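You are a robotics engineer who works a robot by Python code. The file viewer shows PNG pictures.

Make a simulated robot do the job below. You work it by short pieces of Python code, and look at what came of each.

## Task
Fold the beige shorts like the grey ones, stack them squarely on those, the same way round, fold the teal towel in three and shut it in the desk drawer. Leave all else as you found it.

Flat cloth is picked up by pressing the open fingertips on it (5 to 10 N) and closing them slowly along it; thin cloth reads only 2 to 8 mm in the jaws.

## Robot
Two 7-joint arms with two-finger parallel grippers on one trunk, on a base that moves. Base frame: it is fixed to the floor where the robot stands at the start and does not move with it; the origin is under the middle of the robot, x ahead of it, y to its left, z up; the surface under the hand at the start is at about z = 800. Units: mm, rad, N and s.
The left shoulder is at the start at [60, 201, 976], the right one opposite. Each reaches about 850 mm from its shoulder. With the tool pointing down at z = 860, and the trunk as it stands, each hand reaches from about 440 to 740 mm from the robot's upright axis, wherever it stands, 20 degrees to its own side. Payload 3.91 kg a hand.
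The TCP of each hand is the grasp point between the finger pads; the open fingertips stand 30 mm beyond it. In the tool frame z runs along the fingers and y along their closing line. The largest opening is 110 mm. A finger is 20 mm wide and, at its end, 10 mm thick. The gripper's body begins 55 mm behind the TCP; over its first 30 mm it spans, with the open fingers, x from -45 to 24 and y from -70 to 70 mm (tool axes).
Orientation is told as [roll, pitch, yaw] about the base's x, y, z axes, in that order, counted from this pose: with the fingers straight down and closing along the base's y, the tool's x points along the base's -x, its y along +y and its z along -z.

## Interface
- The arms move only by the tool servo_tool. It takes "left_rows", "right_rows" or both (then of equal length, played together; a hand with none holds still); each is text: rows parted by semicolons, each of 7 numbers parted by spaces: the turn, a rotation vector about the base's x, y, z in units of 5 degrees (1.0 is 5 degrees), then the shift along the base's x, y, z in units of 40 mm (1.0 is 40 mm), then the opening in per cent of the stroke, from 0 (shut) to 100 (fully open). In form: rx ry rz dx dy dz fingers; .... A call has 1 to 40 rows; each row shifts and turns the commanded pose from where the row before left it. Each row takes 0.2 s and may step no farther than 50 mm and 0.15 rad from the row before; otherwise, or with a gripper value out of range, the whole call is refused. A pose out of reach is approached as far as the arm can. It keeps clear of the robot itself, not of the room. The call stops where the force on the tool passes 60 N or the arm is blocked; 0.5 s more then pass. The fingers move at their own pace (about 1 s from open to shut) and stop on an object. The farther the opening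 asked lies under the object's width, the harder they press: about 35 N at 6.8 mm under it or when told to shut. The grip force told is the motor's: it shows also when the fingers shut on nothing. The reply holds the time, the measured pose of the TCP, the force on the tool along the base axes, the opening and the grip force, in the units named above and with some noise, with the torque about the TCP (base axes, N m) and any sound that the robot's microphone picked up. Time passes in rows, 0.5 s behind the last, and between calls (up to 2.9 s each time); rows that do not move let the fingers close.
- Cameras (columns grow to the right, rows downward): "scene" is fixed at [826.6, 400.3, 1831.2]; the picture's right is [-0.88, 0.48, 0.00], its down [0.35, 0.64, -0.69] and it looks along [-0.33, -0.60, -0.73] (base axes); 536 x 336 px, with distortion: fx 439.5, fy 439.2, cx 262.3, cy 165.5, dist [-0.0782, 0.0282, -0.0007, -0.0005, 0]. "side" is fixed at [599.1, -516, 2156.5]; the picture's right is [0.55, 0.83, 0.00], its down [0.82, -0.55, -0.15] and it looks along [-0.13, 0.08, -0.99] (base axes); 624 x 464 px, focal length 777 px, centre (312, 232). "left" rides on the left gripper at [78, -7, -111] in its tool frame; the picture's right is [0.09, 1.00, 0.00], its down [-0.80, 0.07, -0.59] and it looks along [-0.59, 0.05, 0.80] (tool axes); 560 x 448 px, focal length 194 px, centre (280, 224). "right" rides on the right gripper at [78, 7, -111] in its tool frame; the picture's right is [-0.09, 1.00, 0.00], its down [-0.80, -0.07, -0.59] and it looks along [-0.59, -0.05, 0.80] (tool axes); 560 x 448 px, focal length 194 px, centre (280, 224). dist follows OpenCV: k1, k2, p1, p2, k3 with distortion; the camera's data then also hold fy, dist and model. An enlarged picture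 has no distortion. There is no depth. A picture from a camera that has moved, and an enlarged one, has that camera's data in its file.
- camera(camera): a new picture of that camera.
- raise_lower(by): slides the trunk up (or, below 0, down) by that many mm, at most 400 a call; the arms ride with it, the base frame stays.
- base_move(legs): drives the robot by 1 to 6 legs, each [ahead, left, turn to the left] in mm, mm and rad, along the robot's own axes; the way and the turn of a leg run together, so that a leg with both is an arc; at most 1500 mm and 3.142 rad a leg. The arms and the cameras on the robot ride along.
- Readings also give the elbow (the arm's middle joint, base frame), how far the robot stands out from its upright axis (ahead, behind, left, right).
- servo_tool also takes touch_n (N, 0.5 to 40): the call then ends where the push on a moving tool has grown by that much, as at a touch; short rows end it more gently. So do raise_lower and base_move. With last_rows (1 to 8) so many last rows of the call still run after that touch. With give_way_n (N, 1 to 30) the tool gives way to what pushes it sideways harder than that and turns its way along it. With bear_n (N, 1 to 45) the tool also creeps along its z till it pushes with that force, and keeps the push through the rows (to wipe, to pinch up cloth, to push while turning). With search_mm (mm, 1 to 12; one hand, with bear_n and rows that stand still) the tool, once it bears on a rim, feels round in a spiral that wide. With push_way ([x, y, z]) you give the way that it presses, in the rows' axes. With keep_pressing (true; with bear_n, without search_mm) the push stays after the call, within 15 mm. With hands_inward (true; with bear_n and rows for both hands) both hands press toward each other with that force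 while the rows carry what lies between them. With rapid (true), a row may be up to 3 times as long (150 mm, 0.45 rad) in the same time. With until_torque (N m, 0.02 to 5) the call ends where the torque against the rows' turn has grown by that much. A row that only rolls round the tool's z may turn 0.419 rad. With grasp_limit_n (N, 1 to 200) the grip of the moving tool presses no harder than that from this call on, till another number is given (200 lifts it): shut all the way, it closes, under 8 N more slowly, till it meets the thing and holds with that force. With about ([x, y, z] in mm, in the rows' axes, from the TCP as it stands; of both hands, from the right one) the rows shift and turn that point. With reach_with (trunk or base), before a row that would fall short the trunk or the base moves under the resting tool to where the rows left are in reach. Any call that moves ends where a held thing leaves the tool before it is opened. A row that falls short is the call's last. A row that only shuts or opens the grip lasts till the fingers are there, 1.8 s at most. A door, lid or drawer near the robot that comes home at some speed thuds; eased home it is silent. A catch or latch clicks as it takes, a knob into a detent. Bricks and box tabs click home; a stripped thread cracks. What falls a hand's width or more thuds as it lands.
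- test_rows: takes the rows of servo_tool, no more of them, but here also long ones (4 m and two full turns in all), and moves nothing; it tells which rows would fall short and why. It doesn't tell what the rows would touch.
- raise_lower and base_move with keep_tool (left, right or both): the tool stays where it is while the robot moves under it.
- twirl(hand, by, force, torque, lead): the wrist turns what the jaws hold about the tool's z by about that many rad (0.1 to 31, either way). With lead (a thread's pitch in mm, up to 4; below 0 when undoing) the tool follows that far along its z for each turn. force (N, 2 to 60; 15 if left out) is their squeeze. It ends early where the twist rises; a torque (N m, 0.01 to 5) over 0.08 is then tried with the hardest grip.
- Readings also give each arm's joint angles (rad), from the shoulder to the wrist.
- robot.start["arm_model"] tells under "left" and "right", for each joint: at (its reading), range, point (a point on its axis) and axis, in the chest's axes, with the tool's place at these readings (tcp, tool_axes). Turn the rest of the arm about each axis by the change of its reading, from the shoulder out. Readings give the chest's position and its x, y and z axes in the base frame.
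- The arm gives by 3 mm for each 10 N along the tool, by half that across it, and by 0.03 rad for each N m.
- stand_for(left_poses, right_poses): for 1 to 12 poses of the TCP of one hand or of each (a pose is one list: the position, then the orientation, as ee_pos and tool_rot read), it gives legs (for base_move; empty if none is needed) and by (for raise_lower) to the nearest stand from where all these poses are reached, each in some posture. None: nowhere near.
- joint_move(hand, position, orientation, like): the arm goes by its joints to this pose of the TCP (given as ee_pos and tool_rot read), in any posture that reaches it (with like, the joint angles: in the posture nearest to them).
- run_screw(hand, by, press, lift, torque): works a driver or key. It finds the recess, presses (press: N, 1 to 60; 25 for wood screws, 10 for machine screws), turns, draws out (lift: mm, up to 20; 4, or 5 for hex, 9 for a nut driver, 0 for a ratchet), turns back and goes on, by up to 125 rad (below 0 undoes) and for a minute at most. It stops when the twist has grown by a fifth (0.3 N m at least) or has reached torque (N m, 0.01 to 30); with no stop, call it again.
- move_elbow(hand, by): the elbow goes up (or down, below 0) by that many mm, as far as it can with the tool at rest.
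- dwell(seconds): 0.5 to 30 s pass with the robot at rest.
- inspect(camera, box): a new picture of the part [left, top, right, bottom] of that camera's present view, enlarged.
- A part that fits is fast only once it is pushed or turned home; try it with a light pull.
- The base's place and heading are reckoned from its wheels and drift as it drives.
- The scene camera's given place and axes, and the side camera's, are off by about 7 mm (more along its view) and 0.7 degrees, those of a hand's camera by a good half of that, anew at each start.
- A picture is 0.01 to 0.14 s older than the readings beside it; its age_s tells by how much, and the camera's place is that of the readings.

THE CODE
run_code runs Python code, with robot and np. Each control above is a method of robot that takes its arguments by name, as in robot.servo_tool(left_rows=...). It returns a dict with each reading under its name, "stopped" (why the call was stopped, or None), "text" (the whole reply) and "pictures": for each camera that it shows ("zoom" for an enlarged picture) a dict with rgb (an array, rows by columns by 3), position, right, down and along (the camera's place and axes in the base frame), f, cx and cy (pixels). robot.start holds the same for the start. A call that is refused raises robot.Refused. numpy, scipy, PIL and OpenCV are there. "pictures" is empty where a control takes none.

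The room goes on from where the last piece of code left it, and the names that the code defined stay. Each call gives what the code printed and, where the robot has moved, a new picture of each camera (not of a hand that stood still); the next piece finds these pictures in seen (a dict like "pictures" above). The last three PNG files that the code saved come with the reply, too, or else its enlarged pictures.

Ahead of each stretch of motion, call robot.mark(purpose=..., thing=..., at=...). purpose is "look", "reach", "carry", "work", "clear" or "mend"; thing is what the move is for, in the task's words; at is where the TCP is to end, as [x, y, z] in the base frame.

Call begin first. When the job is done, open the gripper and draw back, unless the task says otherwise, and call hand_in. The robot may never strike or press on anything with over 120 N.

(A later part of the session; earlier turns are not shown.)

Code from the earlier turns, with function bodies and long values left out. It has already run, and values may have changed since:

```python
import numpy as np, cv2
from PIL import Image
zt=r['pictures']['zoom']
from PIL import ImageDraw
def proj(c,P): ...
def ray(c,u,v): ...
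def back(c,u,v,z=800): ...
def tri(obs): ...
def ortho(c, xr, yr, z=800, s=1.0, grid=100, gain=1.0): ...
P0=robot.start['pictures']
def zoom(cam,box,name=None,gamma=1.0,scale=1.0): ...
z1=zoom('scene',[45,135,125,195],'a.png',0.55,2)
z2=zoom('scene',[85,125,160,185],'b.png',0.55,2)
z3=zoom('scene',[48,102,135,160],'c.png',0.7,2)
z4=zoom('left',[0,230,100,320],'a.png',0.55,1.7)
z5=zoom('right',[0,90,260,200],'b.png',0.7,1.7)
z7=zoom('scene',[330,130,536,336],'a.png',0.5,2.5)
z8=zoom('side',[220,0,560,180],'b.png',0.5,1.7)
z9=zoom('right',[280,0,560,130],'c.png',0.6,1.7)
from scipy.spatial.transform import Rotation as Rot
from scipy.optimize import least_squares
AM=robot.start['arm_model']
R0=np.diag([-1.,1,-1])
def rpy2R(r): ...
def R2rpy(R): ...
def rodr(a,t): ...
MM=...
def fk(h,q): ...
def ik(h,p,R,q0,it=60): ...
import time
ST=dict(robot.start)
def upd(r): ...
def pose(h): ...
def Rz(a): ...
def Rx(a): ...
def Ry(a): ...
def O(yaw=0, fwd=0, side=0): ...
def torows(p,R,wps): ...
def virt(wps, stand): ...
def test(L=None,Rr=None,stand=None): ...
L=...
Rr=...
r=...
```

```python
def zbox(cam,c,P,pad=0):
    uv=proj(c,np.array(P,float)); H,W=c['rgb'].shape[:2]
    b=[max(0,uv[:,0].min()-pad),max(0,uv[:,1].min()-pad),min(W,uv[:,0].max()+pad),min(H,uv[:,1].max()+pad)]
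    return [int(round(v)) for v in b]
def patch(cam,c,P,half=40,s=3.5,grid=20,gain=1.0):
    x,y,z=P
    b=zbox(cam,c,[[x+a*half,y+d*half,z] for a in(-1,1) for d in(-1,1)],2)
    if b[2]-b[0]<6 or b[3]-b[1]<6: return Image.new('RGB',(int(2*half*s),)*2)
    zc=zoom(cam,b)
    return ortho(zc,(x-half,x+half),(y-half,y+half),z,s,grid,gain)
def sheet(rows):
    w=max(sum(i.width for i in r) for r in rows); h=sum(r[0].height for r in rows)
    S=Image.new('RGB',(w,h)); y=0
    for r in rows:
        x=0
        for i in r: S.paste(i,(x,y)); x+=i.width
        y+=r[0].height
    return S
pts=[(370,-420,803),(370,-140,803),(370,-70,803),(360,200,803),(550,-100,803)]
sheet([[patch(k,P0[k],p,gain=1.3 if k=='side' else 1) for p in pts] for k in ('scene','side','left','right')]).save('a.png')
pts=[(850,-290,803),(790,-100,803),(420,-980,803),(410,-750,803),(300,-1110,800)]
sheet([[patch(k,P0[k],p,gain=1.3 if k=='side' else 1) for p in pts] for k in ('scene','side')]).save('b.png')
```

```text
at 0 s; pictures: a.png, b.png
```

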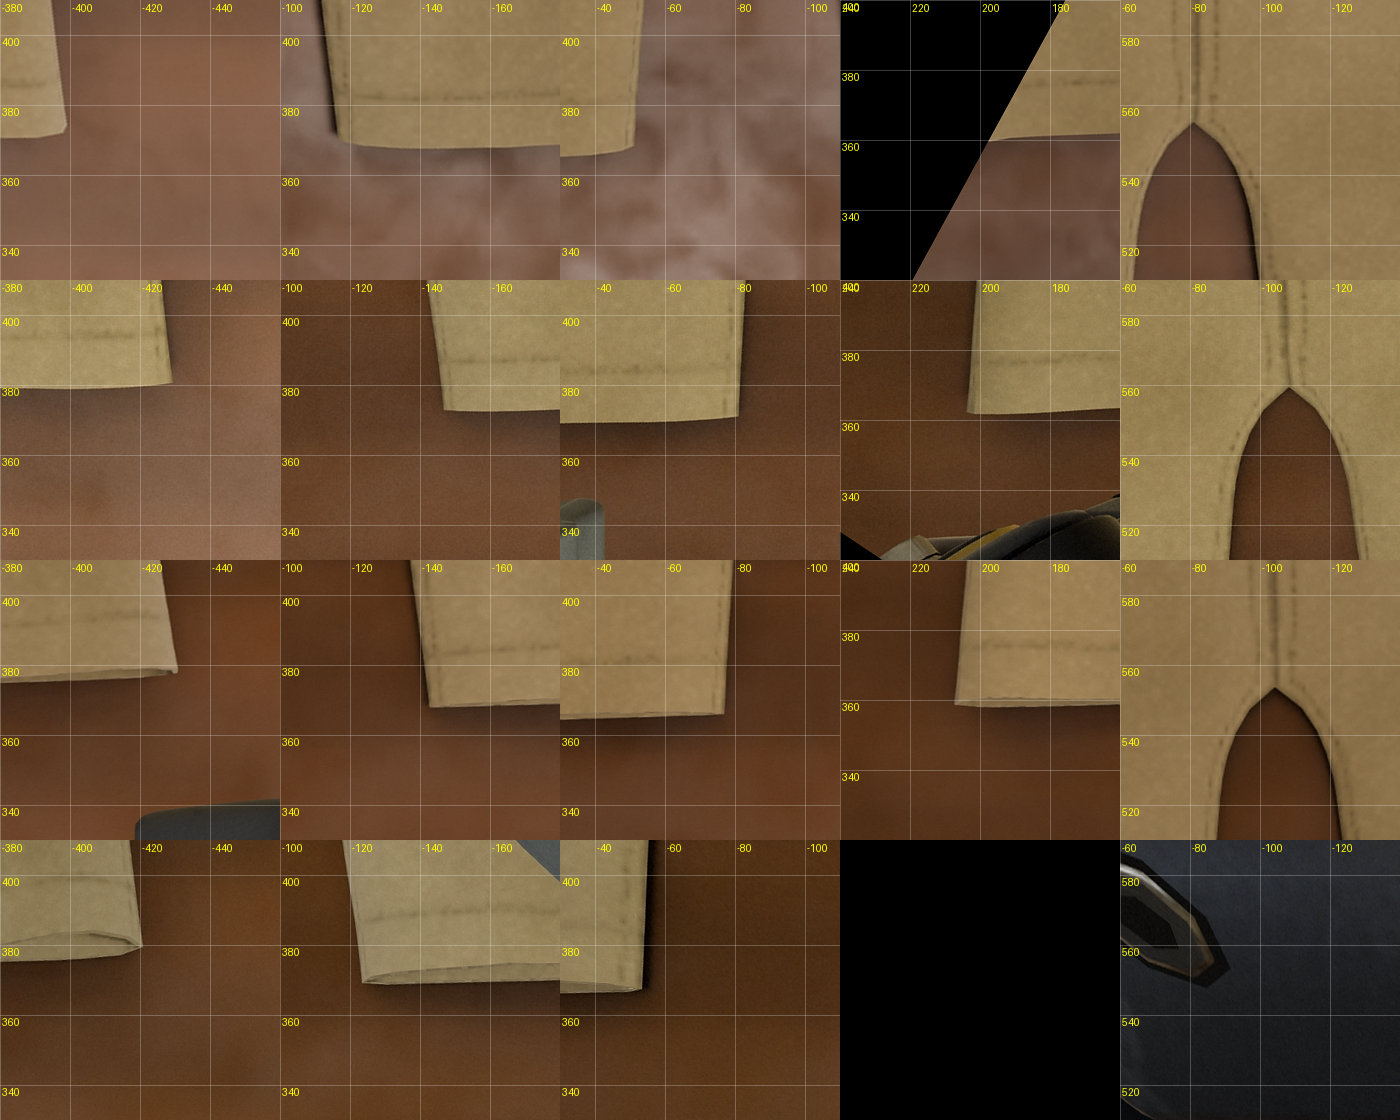

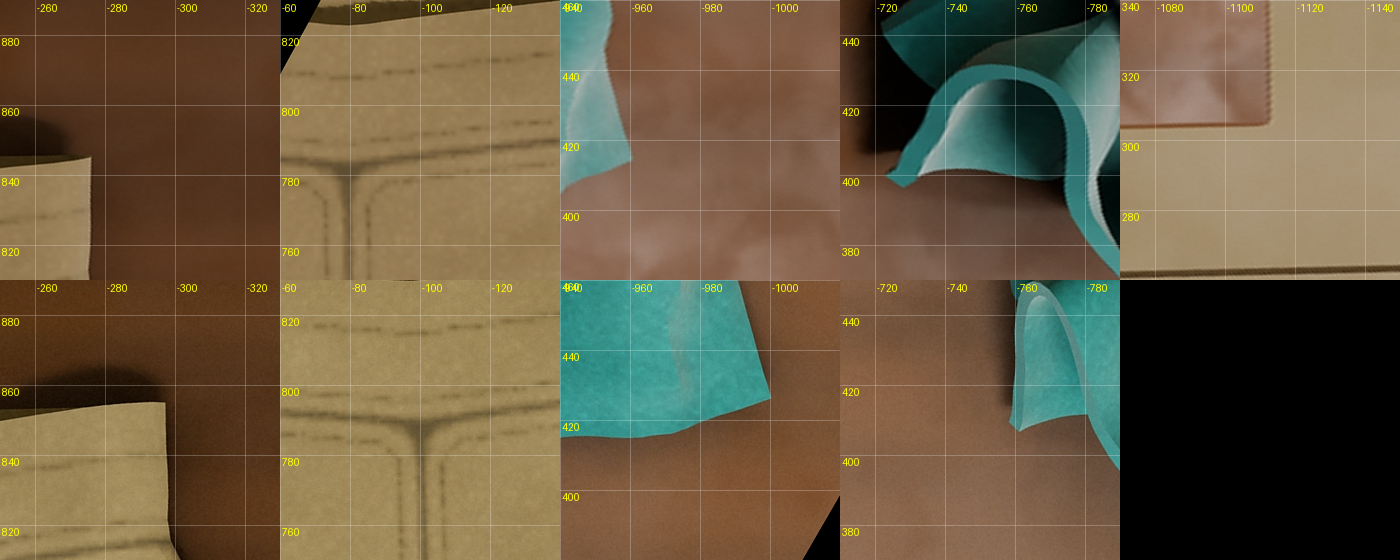

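```python
def tips(h,st=None):
    st=st or ST
    p=np.array(st[h+'_ee_pos']); R=rpy2R(st[h+'_tool_rot']); w=st[h+'_width']
    return {(sy,sx):p+R@[sx*10,sy*w/2,30] for sy in(-1,1) for sx in(-1,1)}
def tipview(cam,c,h,sy,half=12,size=300):
    T=tips(h); mid=(T[(sy,1)]+T[(sy,-1)])/2; u,v=proj(c,mid); H,W=c['rgb'].shape[:2]
    if not(0<u<W and 0<v<H): return Image.new('RGB',(size,size)),None
    z=zoom(cam,[int(max(0,u-half)),int(max(0,v-half)),int(min(W,u+half)),int(min(H,v+half))])
    uu,vv=proj(z,mid); k=z['f']/c['f']; hw=half*k
    im=(255*(z['rgb']/255.)**0.6).astype(np.uint8)
    I=Image.fromarray(im).crop((int(uu-hw),int(vv-hw),int(uu+hw),int(vv+hw))).resize((size,size),Image.BICUBIC); D=ImageDraw.Draw(I)
    sc=size/(int(uu+hw)-int(uu-hw))
    for sx in(-1,1):
        a,b=(proj(z,T[(sy,sx)])-[int(uu-hw),int(vv-hw)])*sc; D.ellipse([a-2,b-2,a+2,b+2],fill='red' if sx>0 else 'blue')
    return I,(z,int(uu-hw),int(vv-hw),sc)
TV={};rows=[]
for cam in('scene','side'):
    r=[]
    for h in('left','right'):
        for sy in(-1,1):
            I,m=tipview(cam,P0[cam],h,sy,16 if cam=='scene' else 24); TV[cam,h,sy]=m; r.append(I)
    rows.append(r)
r=[]
for h in('left','right'):
    for sy in(-1,1):
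        I,m=tipview(h,P0[h],h,sy,30); TV[h,h,sy]=m; r.append(I)
rows.append(r); sheet(rows).save('a.png')
```

```text
at 0 s; pictures: a.png
```

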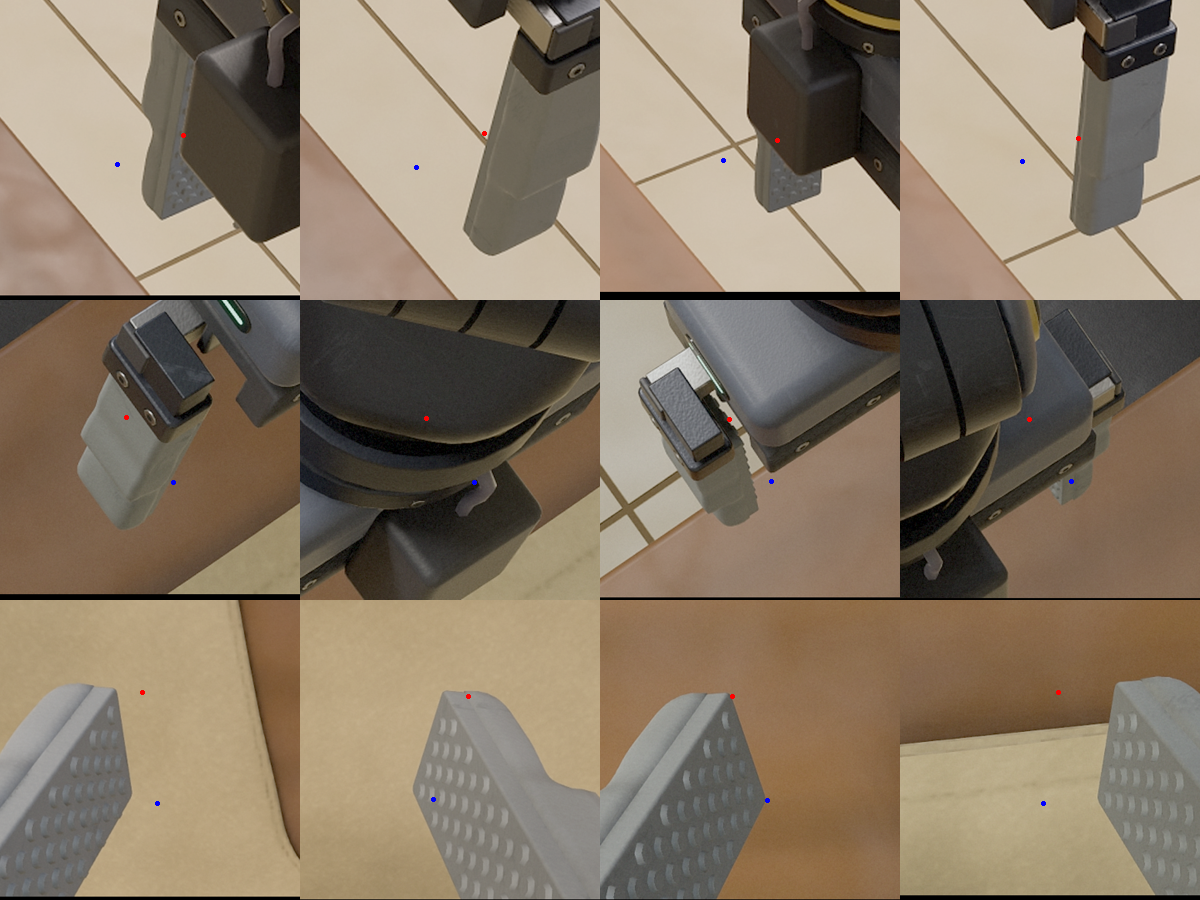

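```python
CORR={k:np.zeros(6) for k in('scene','side','left','right')}
def fix(c,cam,x=None):
    x=CORR[cam] if x is None else x
    A=np.stack([c['right'],c['down'],c['along']],1); U,_,Vt=np.linalg.svd(A); A=U@Vt
    B=A@Rot.from_rotvec(x[3:]).as_matrix(); d=dict(c)
    d['position']=c['position']+A@x[:3]; d['right'],d['down'],d['along']=B.T
    return d
KN=[]  # (cam, picture, uv, known point, sigma px)
def addtip(cam,h,sy,sx,a,b,sg=0.5):
    z,u0,v0,sc=TV[cam,h,sy]; P=back(z,a/sc+u0,b/sc+v0,500); KN.append((cam,P0[cam],proj(P0[cam],P),tips(h,robot.start)[(sy,sx)],sg))
for a in [('scene','left',-1,-1,162,218),('scene','left',1,-1,164,231),('scene','right',-1,-1,170,211),('scene','right',-1,1,221,193),('scene','right',1,-1,171,219),
 ('side','left',-1,-1,138,222,1.2),('side','right',1,-1,162,204,1),('side','right',-1,-1,156,215,1.2),
 ('left','left',-1,1,116,89,.7),('left','left',-1,-1,132,194,.7),('left','left',1,1,145,92,.7),('left','left',1,-1,113,190,.7),
 ('right','right',-1,1,129,93,.7),('right','right',-1,-1,165,198,.7),('right','right',1,1,216,83,.7),('right','right',1,-1,198,198,.7)]: addtip(*a)
FE={'oR':{'scene':(373,-398.7),'side':(380.7,-429.2),'left':(378,-430.6),'right':(379.4,-420.8)},
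'iR':{'scene':(371,-116),'side':(373,-146.8),'left':(368,-142.6),'right':(369.2,-123.4)},
'iL':{'scene':(368.5,-51.2),'side':(371,-81),'left':(366,-77),'right':(367.4,-53.6)},
'oL':{'side':(362.3,203.7),'left':(358.8,207.3)},
'cr':{'scene':(555,-81),'side':(559.4,-108.3),'left':(553.7,-104.3)},
'wR':{'scene':(845,-276),'side':(855,-297.3)},'ju':{'scene':(782,-80),'side':(788.5,-99.8)},
't1':{'scene':(414.3,-960.6),'side':(426.3,-1000.3)},'t2':{'scene':(397,-728),'side':(407.3,-761.5)}}
OB=[(n,cam,P0[cam],proj(P0[cam],[x,y,803]),0.4) for n in FE for cam,(x,y) in FE[n].items()]
FLAT=['oR','iR','iL','oL','cr','ju','t1','t2']
def ba(zprior=(804,8)):
    names=sorted({o[0] for o in OB}); cams=list(CORR)
    x0=np.r_[np.concatenate([CORR[c] for c in cams]),np.concatenate([[back(o[2],*o[3],805) for o in OB if o[0]==n][0] for n in names]),804]
    def f(x):
        C={c:x[6*i:6*i+6] for i,c in enumerate(cams)}; X={n:x[24+3*i:27+3*i] for i,n in enumerate(names)}; r=[]
        for c in cams:
            s=np.array([6,6,12,.01,.01,.01])*(1 if c in('scene','side') else .6); r+=list(C[c]/s)
        for cam,pic,uv,P,sg in KN: r+=list((proj(fix(pic,cam,C[cam]),P)-uv)/sg)
        for n,cam,pic,uv,sg in OB: r+=list((proj(fix(pic,cam,C[cam]),X[n])-uv)/sg)
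        for n in FLAT: r.append((X[n][2]-x[-1])/2)
        r.append((x[-1]-zprior[0])/zprior[1]); return np.array(r)
    s=least_squares(f,x0,x_scale='jac',loss='soft_l1',f_scale=2); x=s.x
    for i,c in enumerate(cams): CORR[c]=x[6*i:6*i+6]; print(c,CORR[c][:3],np.degrees(CORR[c][3:]).round(2).tolist())
    X={n:x[24+3*i:27+3*i] for i,n in enumerate(names)}
    print('z',x[-1],'rms',np.sqrt(np.mean(s.fun**2)),'max',np.abs(s.fun).max())
    return X
X=ba()
for n in X: print(n,X[n])
C0={k:fix(P0[k],k) for k in P0}
zgr=fix(zoom('scene',[45,100,155,200]),'scene')
ortho(zgr,(620,1020),(-1040,-640),z=830,s=2.5,grid=50,gain=1.4).save('a.png')
```

```text
scene [-6.4 -4.6 -1.5] [0.47, -0.34, -0.56]
side [ 5.7 -3.8 -2.8] [0.14, -0.07, 0.09]
left [ 3.7  0.6 -0.1] [-0.18, 0.08, 0.14]
right [-3.3 -0.7 12.5] [0.11, -0.19, -0.1]
z 804.5960893903094 rms 0.5921801993277975 max 1.909591198748236
cr [ 556.3 -100.1  802.6]
iL [367.4 -72.4 803.3]
iR [ 369.5 -138.2  802.7]
ju [785.7 -93.5 806. ]
oL [360.  211.6 805.1]
oR [ 377.6 -421.9  806.3]
t1 [ 422.1 -993.9  804.8]
t2 [ 403.5 -754.7  805.8]
wR [ 851.6 -290.8  806.1]
at 0 s; pictures: a.png
```

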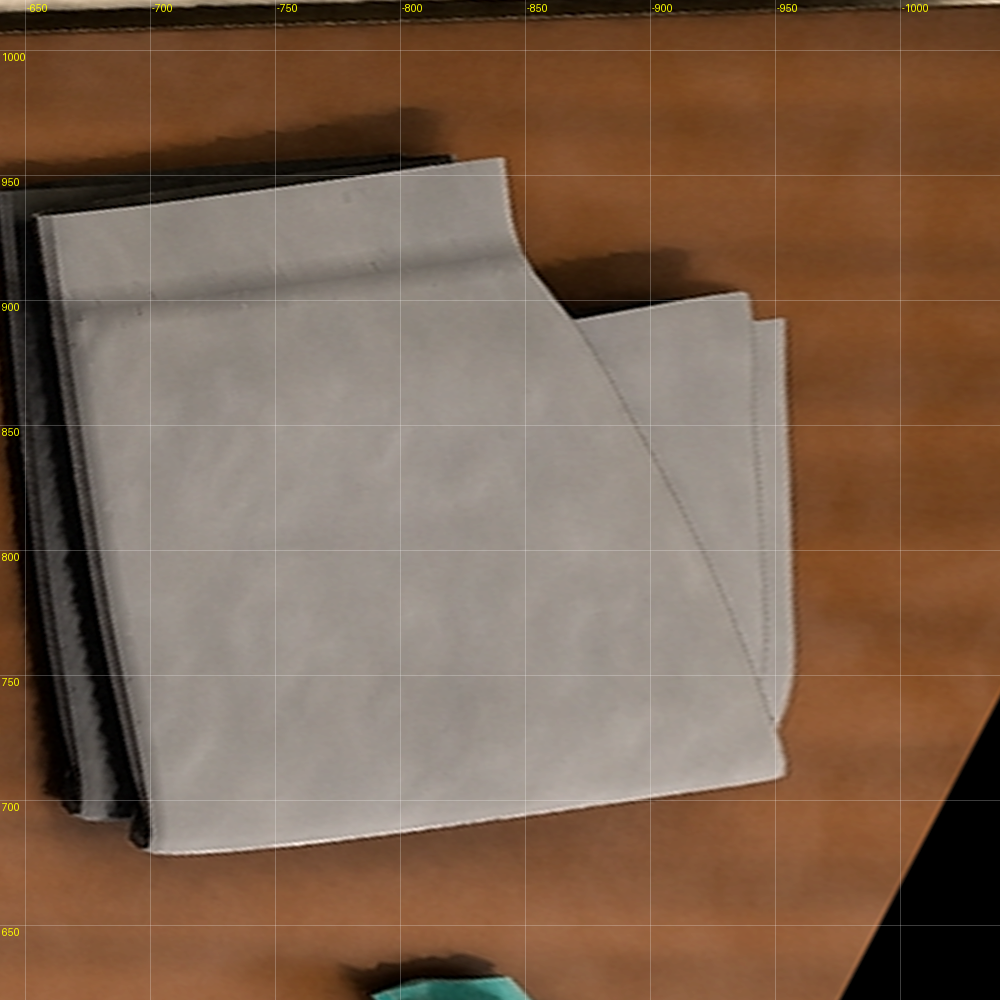

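```python
f1,f2,f3,f4=fix(z1,'scene'),fix(z2,'scene'),fix(z3,'scene'),fix(z4,'left')
print(tri([(f1,390/2,558/2),(f4,585/1.7,648/1.7)]))
print(tri([(f1,367/2,612/2),(f4,641/1.7,622/1.7)]))
print(tri([(f1,188/2,177/2),(f4,103/1.7,670/1.7)]))
print(tri([(f2,786/2,352/2),(f4,68/1.7,153/1.7)]))
# centre line and mirror
a=np.array([368.5,-105.3]); b=X['ju'][:2]; u=(b-a)/np.linalg.norm(b-a); n=np.array([-u[1],u[0]]); print(u,np.degrees(np.arctan2(u[1],u[0])))
mir=lambda p:(np.array(p[:2])-2*((np.array(p[:2])-a)@n)*n)
print('wL',mir(X['wR']),'oL',mir(X['oR']))
def interp(p,R,g,wps,smax=40,amax=0.12):
    out=[]
    for w in wps:
        p1,R1,g1=np.array(w[0],float),w[1],w[2]
        rv=Rot.from_matrix(R1@R.T).as_rotvec()
        k=max(1,int(np.ceil(np.linalg.norm(p1-p)/smax)),int(np.ceil(np.linalg.norm(rv)/amax)),w[3] if len(w)>3 else 1)
        for i in range(1,k+1): out.append((p+(p1-p)*i/k,Rot.from_rotvec(rv*i/k).as_matrix()@R,g+(g1-g)*i/k))
        p,R,g=p1,R1,g1
    return out
def short(r): return '\n   '.join(l.split('; with reach_with')[0] for l in r['text'].split('\n'))
for st in [(130,-110,0,1146),(150,-110,0,1146),(165,-120,0,1146),(140,-60,-5,1146)]:
    bx,by=st[:2]
    L=[([bx+600,60,1100],O(0,10),50),([825,68,900],O(0,15),50),([825,68,832],O(0,15),50),([825,43,832],O(0,15),0),([826,0,900],O(0,18),0),([828,-93,940],O(0,25),0),([830,-180,900],O(0,30,20),0),([825,-240,840],O(0,35,30),0)]
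    Rr=[([bx+300,by-250,1050],O(),50),([390,150,930],O(),50),([385,178,832],O(),50),([385,153,832],O(),0),([388,50,950],O(),0),([390,-105,1000],O(),0),([395,-280,930],O(0,0,20),0),([399,-372,840],O(0,0,30),0)]
    print(st,short(test(L,Rr,st)))
```

```text
(array([ 934.1, -665.5,  821.2]), [array([-0.1, -1.8]), array([ 2.3, -0.7])])
(array([ 945.8, -665.7,  803.7]), [array([-0.1, -1.4]), array([ 1.7, -0.5])])
(array([ 957. , -846.3,  825.5]), [array([ 0. , -1.1]), array([ 1.8, -0.5])])
(array([ 691.5, -692.4,  809.3]), [array([ 0. , -0.6]), array([ 1.1, -0.1])])
[1. 0.] 1.6221345196831598
wL [840.4 107.3] oL [359.7 211.4]
(130, -110, 0, 1146) left hand would fall short: row 2, 8 (row 2: the arm would meet the other arm; short by 11.0 mm and 0.0 rad; no clear posture reaches the last pose from here; it does with the base 71.0 mm ahead and -71.0 to the left; it does with the tool turned by [-0.297, -0.209, -0.367] rad about the base axes
   right hand would fall short: row 2 (row 2: the arm would meet the other arm; short by 91.0 mm and 0.0 rad; another posture of the arm reaches the last pose
(150, -110, 0, 1146) left hand would fall short: row 2, 8 (row 2: the arm would meet the other arm; short by 11.0 mm and 0.0 rad; the last pose is in reach with the trunk moved by -100.0 mm
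   right hand would fall short: row 2 (row 2: the arm would meet the other arm; short by 88.0 mm and 0.0 rad; another posture of the arm reaches the last pose
(165, -120, 0, 1146) left hand would fall short: row 2 (row 2: the arm would meet the other arm; short by 11.0 mm and 0.0 rad; another posture of the arm reaches the last pose
   right hand would fall short: row 2, 7, 8 (row 2: the arm would meet the other arm; short by 98.0 mm and 0.0 rad; another posture of the arm reaches the last pose
(140, -60, -5, 1146) left hand would fall short: row 3, 8 (row 3: the arm would meet the other arm; short by 58.0 mm and 0.0 rad; no clear posture reaches the last pose from here; it does with the base 71.0 mm ahead and -71.0 to the left; it does with the tool turned by [-0.279, -0.244, -0.367] rad about the base axes
   right hand would fall short: row 2 (row 2: the arm would meet the other arm; short by 69.0 mm and 0.0 rad; another posture of the arm reaches the last pose
at 0 s; pictures: scene, side
```

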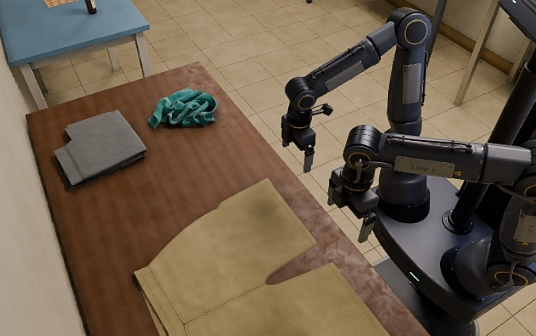

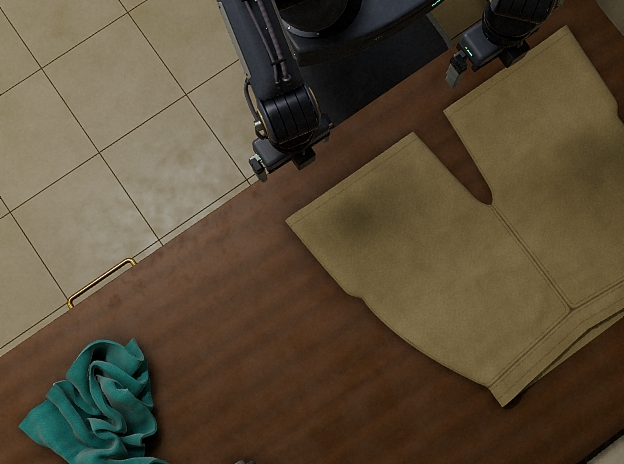

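```python
def both(Lw,Rw,smax=40,amax=0.12,start=None):
    # waypoint lists of equal length -> equal-length fine rows
    pl,Rl,gl=start[0] if start else (*pose('left'),ST['left_width']/1.1); pr,Rr_,gr=start[1] if start else (*pose('right'),ST['right_width']/1.1)
    A=[];B=[]
    for l,r in zip(Lw,Rw):
        k=max(len(interp(pl,Rl,gl,[l],smax,amax)),len(interp(pr,Rr_,gr,[r],smax,amax)))
        A+=interp(pl,Rl,gl,[(*l[:3],k)],smax,amax); B+=interp(pr,Rr_,gr,[(*r[:3],k)],smax,amax)
        pl,Rl,gl=np.array(l[0],float),l[1],l[2]; pr,Rr_,gr=np.array(r[0],float),r[1],r[2]
    return A,B
def foldpath(bx,by,tf=15,te=32):
    L=[([bx+600,by+130,1040],O(0,tf),50),([818,74,880],O(0,tf),50),([818,74,860],O(0,tf),50),([818-8*0,74,832],O(0,tf),50),([812,49,832],O(0,tf),0),
       ([812,35,862],O(0,tf+3),0),([812,-10,900],O(0,tf+6),0),([812,-93,925],O(0,tf+10),0),([812,-180,895],O(0,te,5),0),([810,-234,838],O(0,te,12),0)]
    Rr=[([bx+310,by-200,960],O(),50),([405,by+30,870],O(),50),([395,176,855],O(),50),([395,176,832],O(),50),([395,151,832],O(),0),
       ([397,115,875],O(),0),([399,30,935],O(),0),([402,-105,985],O(),0),([406,-265,930],O(0,0,8),0),([409,-360,840],O(0,0,20),0)]
    return L,Rr
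for st in [(130,-110,0,1146),(150,-110,0,1146),(150,-140,0,1146),(150,-80,0,1146)]:
    L,Rr=foldpath(*st[:2])
    s0=[(pose(h)[0]+[st[0],st[1],170],R0,100) for h in('left','right')]
    A,B=both(L,Rr,60,0.3,s0); print(st,len(A),short(test(A,B,st)))
    for i in (0,): print([ (j+1,np.round(b[0]).tolist()) for j,b in enumerate(B)][6:])
```

```text
(130, -110, 0, 1146) 30 right hand would fall short: row 12, 13, 14, 15, 16, 17, 18, 19, 20 (row 12: the arm would meet the robot's body; short by 52.0 mm and 0.0 rad; another posture of the arm reaches the last pose
[(7, [433.0, -264.0, 942.0]), (8, [426.0, -218.0, 924.0]), (9, [419.0, -172.0, 906.0]), (10, [412.0, -126.0, 888.0]), (11, [405.0, -80.0, 870.0]), (12, [403.0, -29.0, 867.0]), (13, [401.0, 22.0, 864.0]), (14, [399.0, 74.0, 861.0]), (15, [397.0, 125.0, 858.0]), (16, [395.0, 176.0, 855.0]), (17, [395.0, 176.0, 832.0]), (18, [395.0, 151.0, 832.0]), (19, [397.0, 115.0, 875.0]), (20, [398.0, 72.0, 905.0]), (21, [399.0, 30.0, 935.0]), (22, [400.0, -15.0, 952.0]), (23, [401.0, -60.0, 968.0]), (24, [402.0, -105.0, 985.0]), (25, [403.0, -158.0, 967.0]), (26, [405.0, -212.0, 948.0]), (27, [406.0, -265.0, 930.0]), (28, [407.0, -297.0, 900.0]), (29, [408.0, -328.0, 870.0]), (30, [409.0, -360.0, 840.0])]
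(150, -110, 0, 1146) 30 right hand would fall short: row 11, 12, 13, 14, 15, 16, 17, 18, 19, 29, 30 (row 11: the arm would meet the robot's body; short by 18.0 mm and 0.0 rad; another posture of the arm reaches the last pose
[(7, [449.0, -264.0, 942.0]), (8, [438.0, -218.0, 924.0]), (9, [427.0, -172.0, 906.0]), (10, [416.0, -126.0, 888.0]), (11, [405.0, -80.0, 870.0]), (12, [403.0, -29.0, 867.0]), (13, [401.0, 22.0, 864.0]), (14, [399.0, 74.0, 861.0]), (15, [397.0, 125.0, 858.0]), (16, [395.0, 176.0, 855.0]), (17, [395.0, 176.0, 832.0]), (18, [395.0, 151.0, 832.0]), (19, [397.0, 115.0, 875.0]), (20, [398.0, 72.0, 905.0]), (21, [399.0, 30.0, 935.0]), (22, [400.0, -15.0, 952.0]), (23, [401.0, -60.0, 968.0]), (24, [402.0, -105.0, 985.0]), (25, [403.0, -158.0, 967.0]), (26, [405.0, -212.0, 948.0]), (27, [406.0, -265.0, 930.0]), (28, [407.0, -297.0, 900.0]), (29, [408.0, -328.0, 870.0]), (30, [409.0, -360.0, 840.0])]
(150, -140, 0, 1146) 30 right hand would fall short: row 11, 12, 13, 14, 15, 16, 17, 18, 19, 29, 30 (row 11: the arm would meet the robot's body; short by 18.0 mm and 0.0 rad; another posture of the arm reaches the last pose
[(7, [449.0, -294.0, 942.0]), (8, [438.0, -248.0, 924.0]), (9, [427.0, -202.0, 906.0]), (10, [416.0, -156.0, 888.0]), (11, [405.0, -110.0, 870.0]), (12, [403.0, -53.0, 867.0]), (13, [401.0, 4.0, 864.0]), (14, [399.0, 62.0, 861.0]), (15, [397.0, 119.0, 858.0]), (16, [395.0, 176.0, 855.0]), (17, [395.0, 176.0, 832.0]), (18, [395.0, 151.0, 832.0]), (19, [397.0, 115.0, 875.0]), (20, [398.0, 72.0, 905.0]), (21, [399.0, 30.0, 935.0]), (22, [400.0, -15.0, 952.0]), (23, [401.0, -60.0, 968.0]), (24, [402.0, -105.0, 985.0]), (25, [403.0, -158.0, 967.0]), (26, [405.0, -212.0, 948.0]), (27, [406.0, -265.0, 930.0]), (28, [407.0, -297.0, 900.0]), (29, [408.0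, -328.0, 870.0]), (30, [409.0, -360.0, 840.0])]
(150, -80, 0, 1146) 29 right hand would fall short: row 11, 12, 13, 14, 15, 16, 17, 18 (row 11: the arm would meet the robot's body; short by 18.0 mm and 0.0 rad; another posture of the arm reaches the last pose
[(7, [449.0, -234.0, 942.0]), (8, [438.0, -188.0, 924.0]), (9, [427.0, -142.0, 906.0]), (10, [416.0, -96.0, 888.0]), (11, [405.0, -50.0, 870.0]), (12, [402.0, 6.0, 866.0]), (13, [400.0, 63.0, 862.0]), (14, [398.0, 120.0, 859.0]), (15, [395.0, 176.0, 855.0]), (16, [395.0, 176.0, 832.0]), (17, [395.0, 151.0, 832.0]), (18, [397.0, 115.0, 875.0]), (19, [398.0, 72.0, 905.0]), (20, [399.0, 30.0, 935.0]), (21, [400.0, -15.0, 952.0]), (22, [401.0, -60.0, 968.0]), (23, [402.0, -105.0, 985.0]), (24, [403.0, -158.0, 967.0]), (25, [405.0, -212.0, 948.0]), (26, [406.0, -265.0, 930.0]), (27, [407.0, -297.0, 900.0]), (28, [408.0, -328.0, 870.0]), (29, [409.0, -360.0, 840.0])]
at 0 s; pictures: scene, side
```

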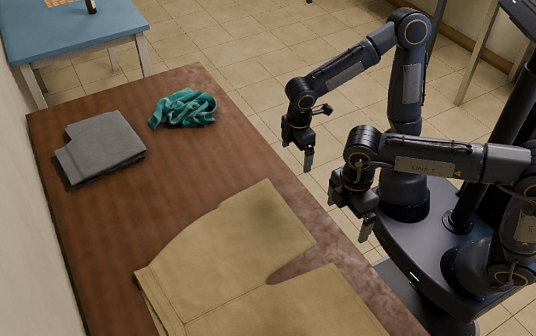

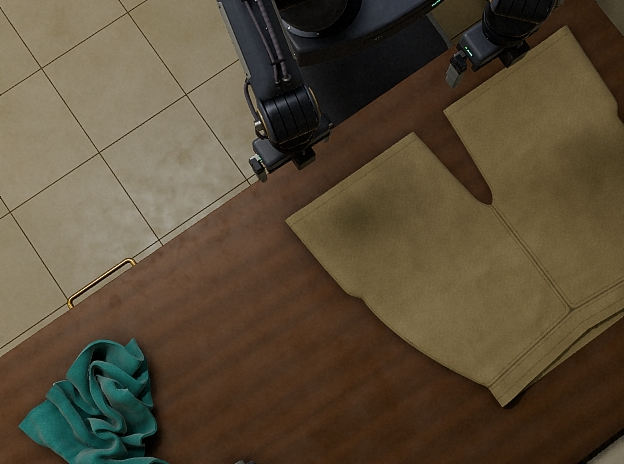

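```python
def foldpath(bx,by,tf=18,te=35,tb=-12,yw=0,xn=398):
    L=[([bx+600,by+130,1040],O(0,tf),50),([818,74,880],O(0,tf),50),([818,74,860],O(0,tf),50),([812,74,832],O(0,tf),50),([812,49,832],O(0,tf),0),
       ([812,35,862],O(0,tf+3),0),([810,-10,900],O(0,tf+6),0),([810,-93,925],O(0,tf+10),0),([810,-180,895],O(0,te,5),0),([808,-234,838],O(0,te,10),0)]
    Rr=[([bx+330,by-200,960],O(yw/2,tb),50),([440,by+30,870],O(yw,tb),50),([xn+15,176,855],O(yw,tb),50),([xn+6,176,832],O(yw,tb),50),([xn+6,151,832],O(yw,tb),0),
       ([xn+8,115,875],O(yw,tb),0),([xn+12,30,935],O(yw,tb),0),([xn+16,-105,985],O(yw,tb),0),([xn+18,-265,930],O(yw,tb,8),0),([xn+20,-360,840],O(yw,tb,20),0)]
    return L,Rr
import io
for st,kw in [((110,-110,0,1146),{}),((120,-120,0,1146),dict(tb=-15)),((100,-120,0,1146),dict(tf=22,te=40,tb=-8)),((130,-110,0,1146),dict(tb=-20)),((130,-110,0,1146),dict(tb=0,yw=180)),((130,-110,0,1146),dict(tb=0,yw=-180))]:
    L,Rr=foldpath(*st[:2],**kw)
    s0=[(pose(h)[0]+[st[0],st[1],170],R0,100) for h in('left','right')]
    A,B=both(L,Rr,60,0.4,s0); print(st,kw,len(A),short(test(A,B,st)))
```

```text
(110, -110, 0, 1146) {} 30 every row is in reach
(120, -120, 0, 1146) {'tb': -15} 30 every row is in reach
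(100, -120, 0, 1146) {'tf': 22, 'te': 40, 'tb': -8} 30 every row is in reach
(130, -110, 0, 1146) {'tb': -20} 30 every row is in reach
(130, -110, 0, 1146) {'tb': 0, 'yw': 180} 30 every row is in reach
(130, -110, 0, 1146) {'tb': 0, 'yw': -180} 30 right hand would fall short: row 13, 14, 15, 16, 17, 18, 19, 20, 21, 22, 23, 24 (row 13: the arm would meet the robot's body; short by 52.0 mm and 0.0 rad; another posture of the arm reaches the last pose
at 0 s; pictures: scene, side
```

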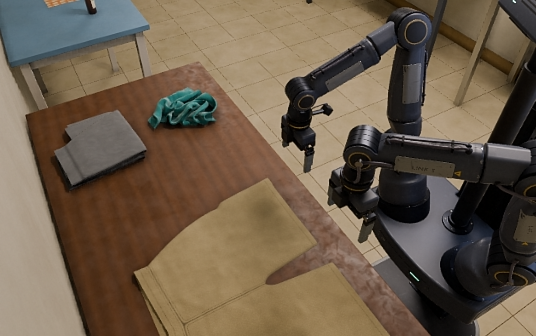

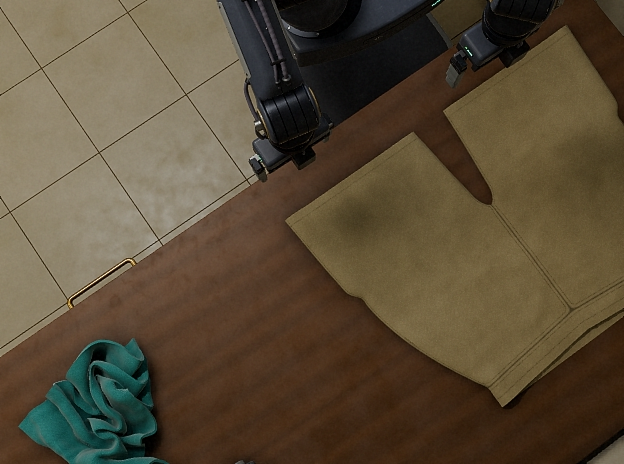

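```python
def rep(r,keys=('ee_pos','tool_rot','contact_force','width','gripper_force')):
    upd(r)
    print('t',r.get('time'),'stopped:',r['stopped'],'| base',ST['robot x, y, heading'],'chest z',ST['chest position'][2])
    for h in('left','right'): print('  ',h,*[ST.get(h+'_'+k) for k in keys])
    std=('stopped','text','time','pictures','trunk travel left (down, up)','robot x, y, heading','stands out','chest position','chest axes')
    for k,v in r.items():
        if k not in std and not any(k==h+'_'+s for h in('left','right') for s in('ee_pos','tool_rot','contact_force','wrist_torque','width','gripper_force','joint angles','elbow')): print('   ',k,':',v)
    return r
def goto(x,y,h=0):
    cx,cy,ch=ST['robot x, y, heading']; dh=np.radians(h)-ch
    d=Rz(-np.degrees(ch+dh/2))@[x-cx,y-cy,0]
    k=1 if abs(dh)<1e-3 else (dh/2)/np.sin(dh/2)
    return [float(d[0]*k),float(d[1]*k),float(dh)]
robot.mark(purpose='reach',thing='beige shorts',at=[812,74,832])
rep(robot.raise_lower(by=168))
r=rep(robot.base_move(legs=[goto(117,-115)])); print(r['text'])
```

```text
t 2.6 stopped: None | base [1.1, 1.0, 0.002] chest z 1144.1
   left [375.0, -45.8, 1219.7] [0.002, 0.003, 0.0] [-0.1, 0.5, 0.2] 110.0 0.0
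   right [314.1, -361.0, 1118.6] [0.002, 0.002, -0.002] [0.1, 0.0, -0.4] 110.0 0.1
t 4.2 stopped: None | base [111.7, -121.2, -0.001] chest z 1144.2
   left [488.9, -163.5, 1221.6] [0.0, 0.0, 0.0] [0.0, -0.1, -0.1] 110.0 0.1
   right [428.1, -478.7, 1120.6] [0.0, 0.0, -0.002] [-0.3, 0.2, 0.0] 110.0 0.1
time: 4.2
left_ee_pos: [488.9, -163.5, 1221.6]
left_tool_rot: [0.0, 0.0, 0.0]
left_contact_force: [0.0, -0.1, -0.1]
left_wrist_torque: [0.04, 0.0, 0.0]
left_width: 110.0
left_gripper_force: 0.1
left_joint angles: [-0.895, 0.503, -0.129, 1.449, -0.187, 1.443, 0.822]
left_elbow: [278.0, 64.0, 1466.0]
right_ee_pos: [428.1, -478.7, 1120.6]
right_tool_rot: [0.0, 0.0, -0.002]
right_contact_force: [-0.3, 0.2, 0.0]
right_wrist_torque: [-0.03, -0.05, -0.01]
right_width: 110.0
right_gripper_force: 0.1
right_joint angles: [0.34, -0.075, 0.01, 2.014, -0.368, 1.112, -0.178]
right_elbow: [153.0, -429.0, 1464.0]
trunk travel left (down, up): [-588.0, 2.0]
robot x, y, heading: [111.7, -121.2, -0.001]
stands out: [420.0, 290.0, 300.0, 430.0]
chest position: [116.6, -119.7, 1144.2]
chest axes: [[1.0, -0.0006, -0.0001], [0.0006, 1.0, 0.0], [0.0001, 0.0, 1.0]]
at 4 s; pictures: scene, right, left, side
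```

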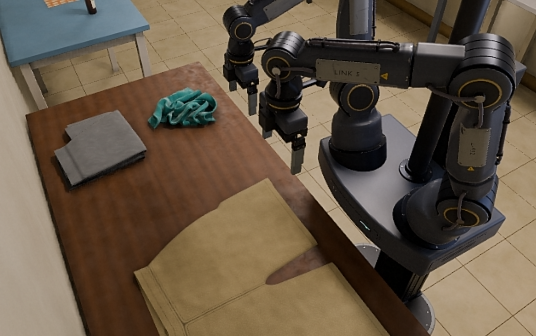

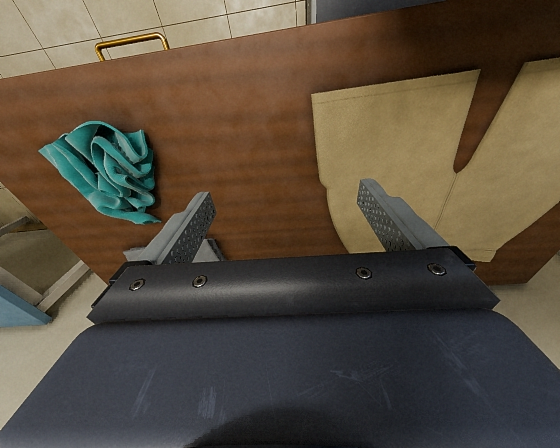

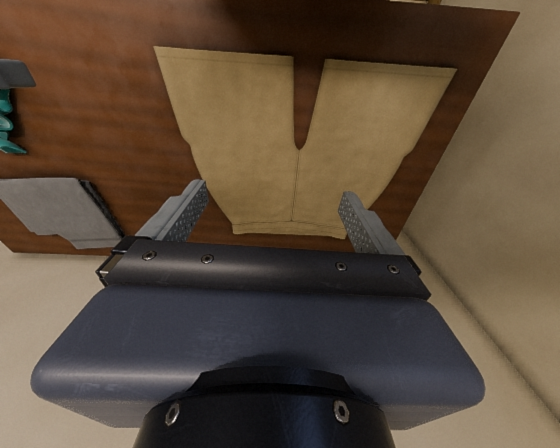

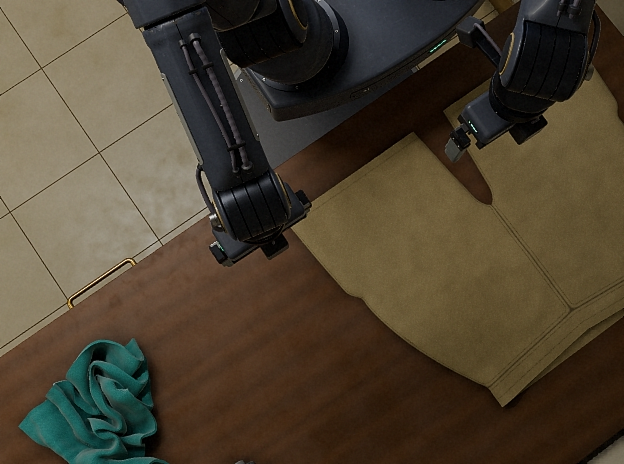

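```python
def cam(k): return fix(robot.camera(camera=k)['pictures'][k],k)
def zf(k,box,name=None,gamma=1.0,scale=1.0): return fix(zoom(k,box,name,gamma,scale),k)
zl=zf('left',[145,35,465,250]); 
ortho(zl,(320,900),(-470,260),z=804,s=1.7,grid=50).save('a.png')
ztw1=zf('right',[30,110,175,230],'b.png',0.7,2)
ztw2=zf('scene',[140,80,225,135],'c.png',0.7,2)
zgl=zf('left',[0,165,130,260])
```

```text
at 4 s; pictures: a.png, b.png, c.png
```

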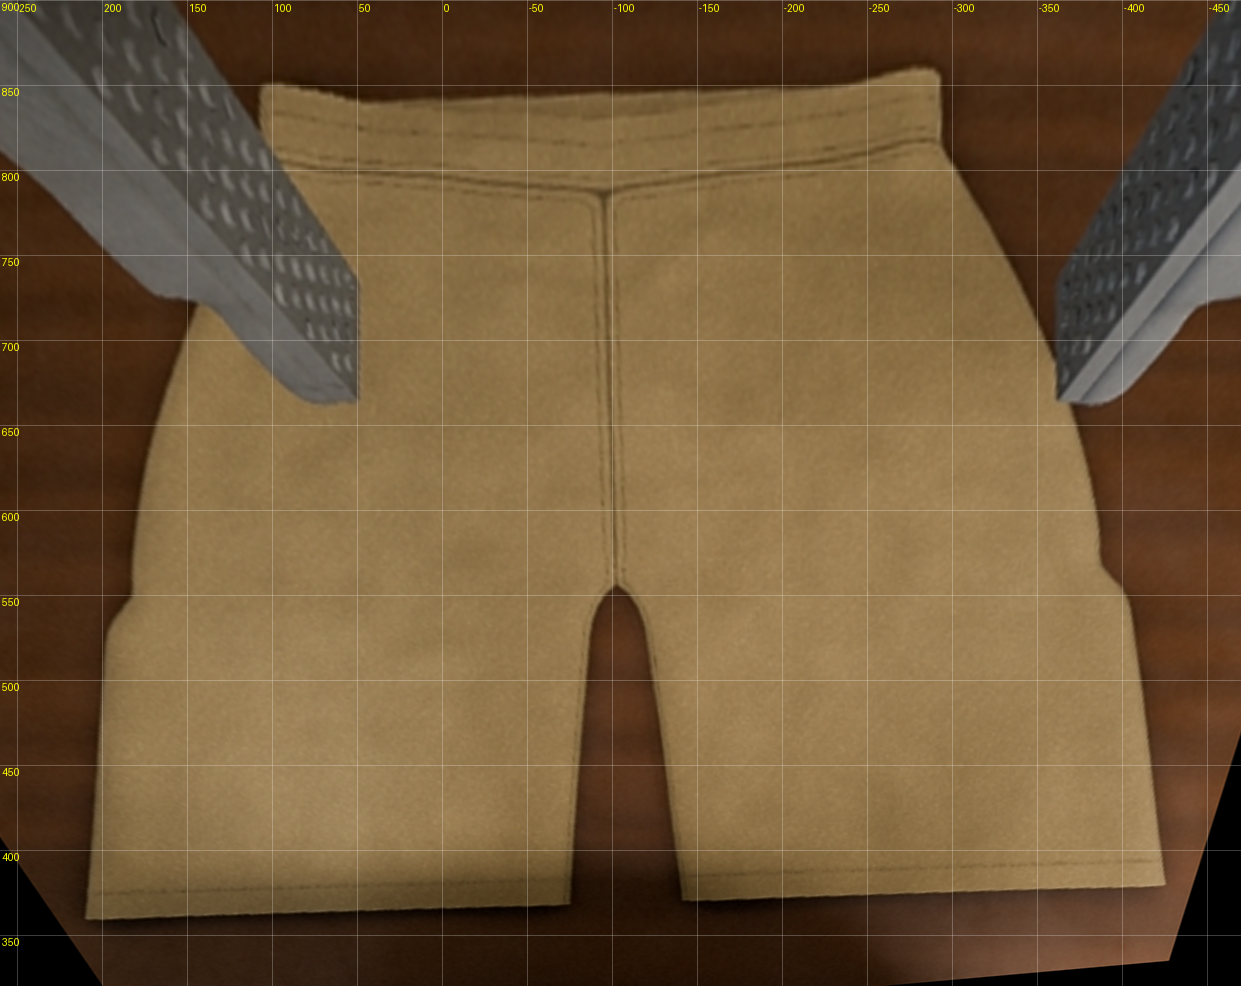

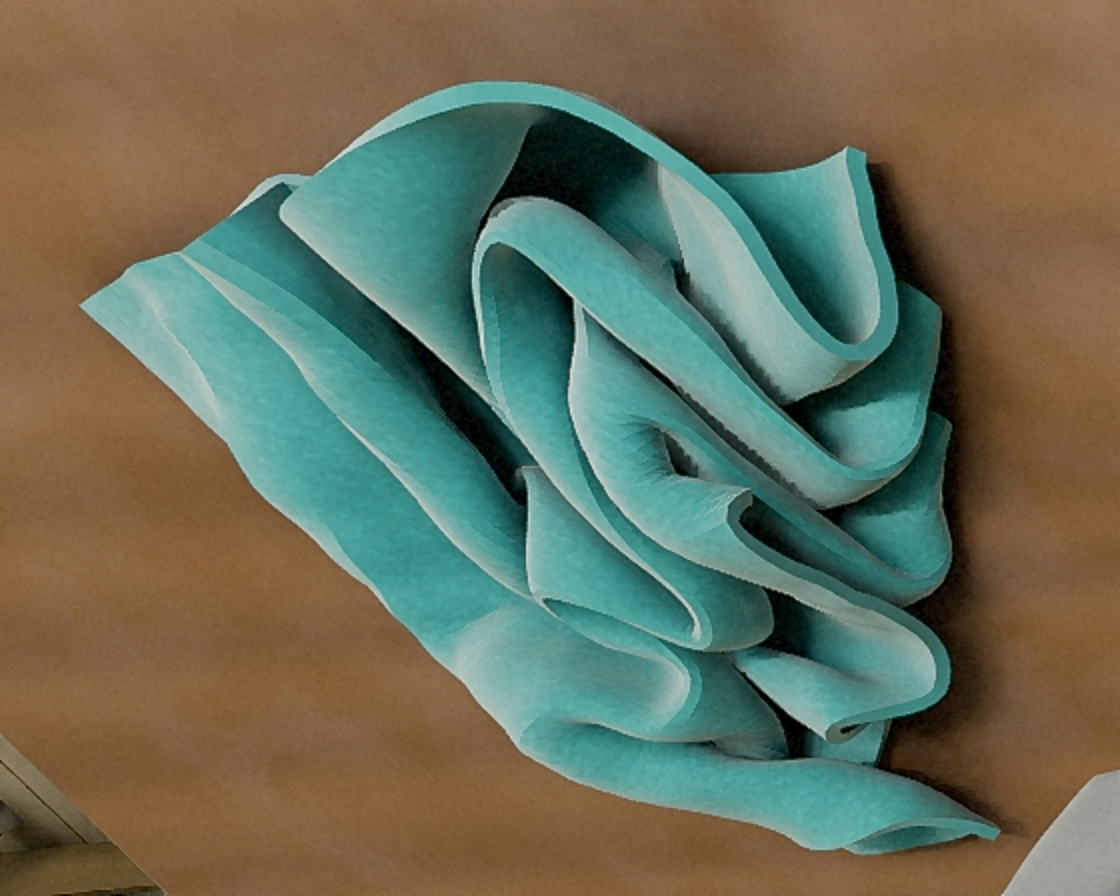

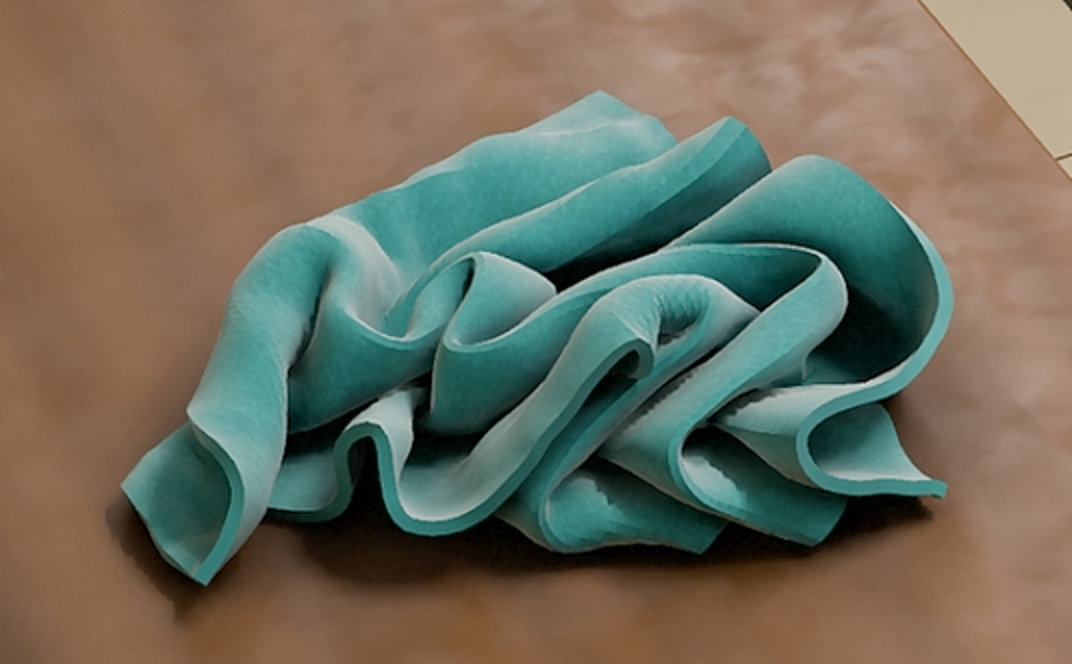

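```python
from scipy.interpolate import PchipInterpolator, CubicSpline
from scipy.spatial.transform import Slerp
CMD={}
def cur(h):
    p,R=pose(h); return p,R,CMD.get(h,ST[h+'_width']/1.1)
def curve(starts,wpss,vmax=42,amax=0.12,n=None,ease=True):
    # smooth rows through waypoints (same count for each hand), eased at both ends
    K=len(wpss[0]); seg=np.zeros(K)
    for s,w in zip(starts,wpss):
        a=[s]+list(w)
        for i in range(K):
            seg[i]=max(seg[i],np.linalg.norm(np.array(a[i+1][0],float)-a[i][0])/vmax,np.linalg.norm(Rot.from_matrix(a[i+1][1]@a[i][1].T).as_rotvec())/amax,0.3)
    T=np.r_[0,np.cumsum(seg)]
    F=[]
    for s,w in zip(starts,wpss):
        a=[s]+list(w)
        F.append((PchipInterpolator(T,np.array([np.array(x[0],float) for x in a])),Slerp(T,Rot.from_matrix(np.array([x[1] for x in a]))),[x[2] for x in a]))
    N=n or int(np.ceil(T[-1]))+(2 if ease else 0)
    while True:
        v=np.ones(N)
        if ease and N>=5: v[0]=v[-1]=0.35; v[1]=v[-2]=0.75
        t=np.cumsum(v)/v.sum()*T[-1]; t[-1]=T[-1]
        out=[[(P(x),S(x).as_matrix(),float(np.interp(x,T,G))) for x in t] for P,S,G in F]
        ok=all(np.linalg.norm(b[0]-a[0])<49 and np.linalg.norm(Rot.from_matrix(b[1]@a[1].T).as_rotvec())<0.147 for s,o in zip(starts,out) for a,b in zip([s]+o[:-1],o))
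        if ok: return out
        N+=1
def plan(L=None,R=None,**k):
    hs=[h for h,w in(('left',L),('right',R)) if w]
    o=curve([cur(h) for h in hs],[w for w in(L,R) if w],**k); return dict(zip(hs,o))
def check(pl): 
    s=short(test(pl.get('left'),pl.get('right'))); print(len(next(iter(pl.values()))),'rows:',s); return s.startswith('every')
def run(pl,quiet=False,**kw):
    a={h+'_rows':torows(*pose(h),w) for h,w in pl.items()}
    r=robot.servo_tool(**a,**kw)
    for h,w in pl.items(): CMD[h]=w[-1][2]
    return upd(r) if quiet else rep(r)
def tcp(tip,R): return np.array(tip,float)-30*R[:,2]
def tip(h): p,R=pose(h); return p+30*R[:,2]
G=50/1.1
RL=O(1.6,17); RR=O(-2,-12)
Lw=[([720,20,1080],O(1,12),70),([800,68,930],RL,G),(tcp([821,72,835],RL),RL,G)]
Rw=[([445,-300,950],O(0,-6),80),([440,-60,872],RR,G),(tcp([396,174,830],RR),RR,G)]
pl=plan(Lw,Rw)
if check(pl): run(pl)
```

```text
22 rows: every row is in reach
t 10.0 stopped: None | base [112.0, -121.4, -0.001] chest z 1143.9
   left [812.6, 71.0, 863.7] [-0.009, -0.29, 0.024] [0.1, 0.0, 0.2] 51.0 0.1
   right [402.8, 173.3, 858.8] [-0.007, 0.206, -0.035] [-0.2, 0.5, -0.5] 51.8 0.0
    left joints allow a turn about the tool's z of : [3.491, -0.175]
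    right joints allow a turn about the tool's z of : [0.0, -4.538]
at 10 s; pictures: scene, right, left, side
```

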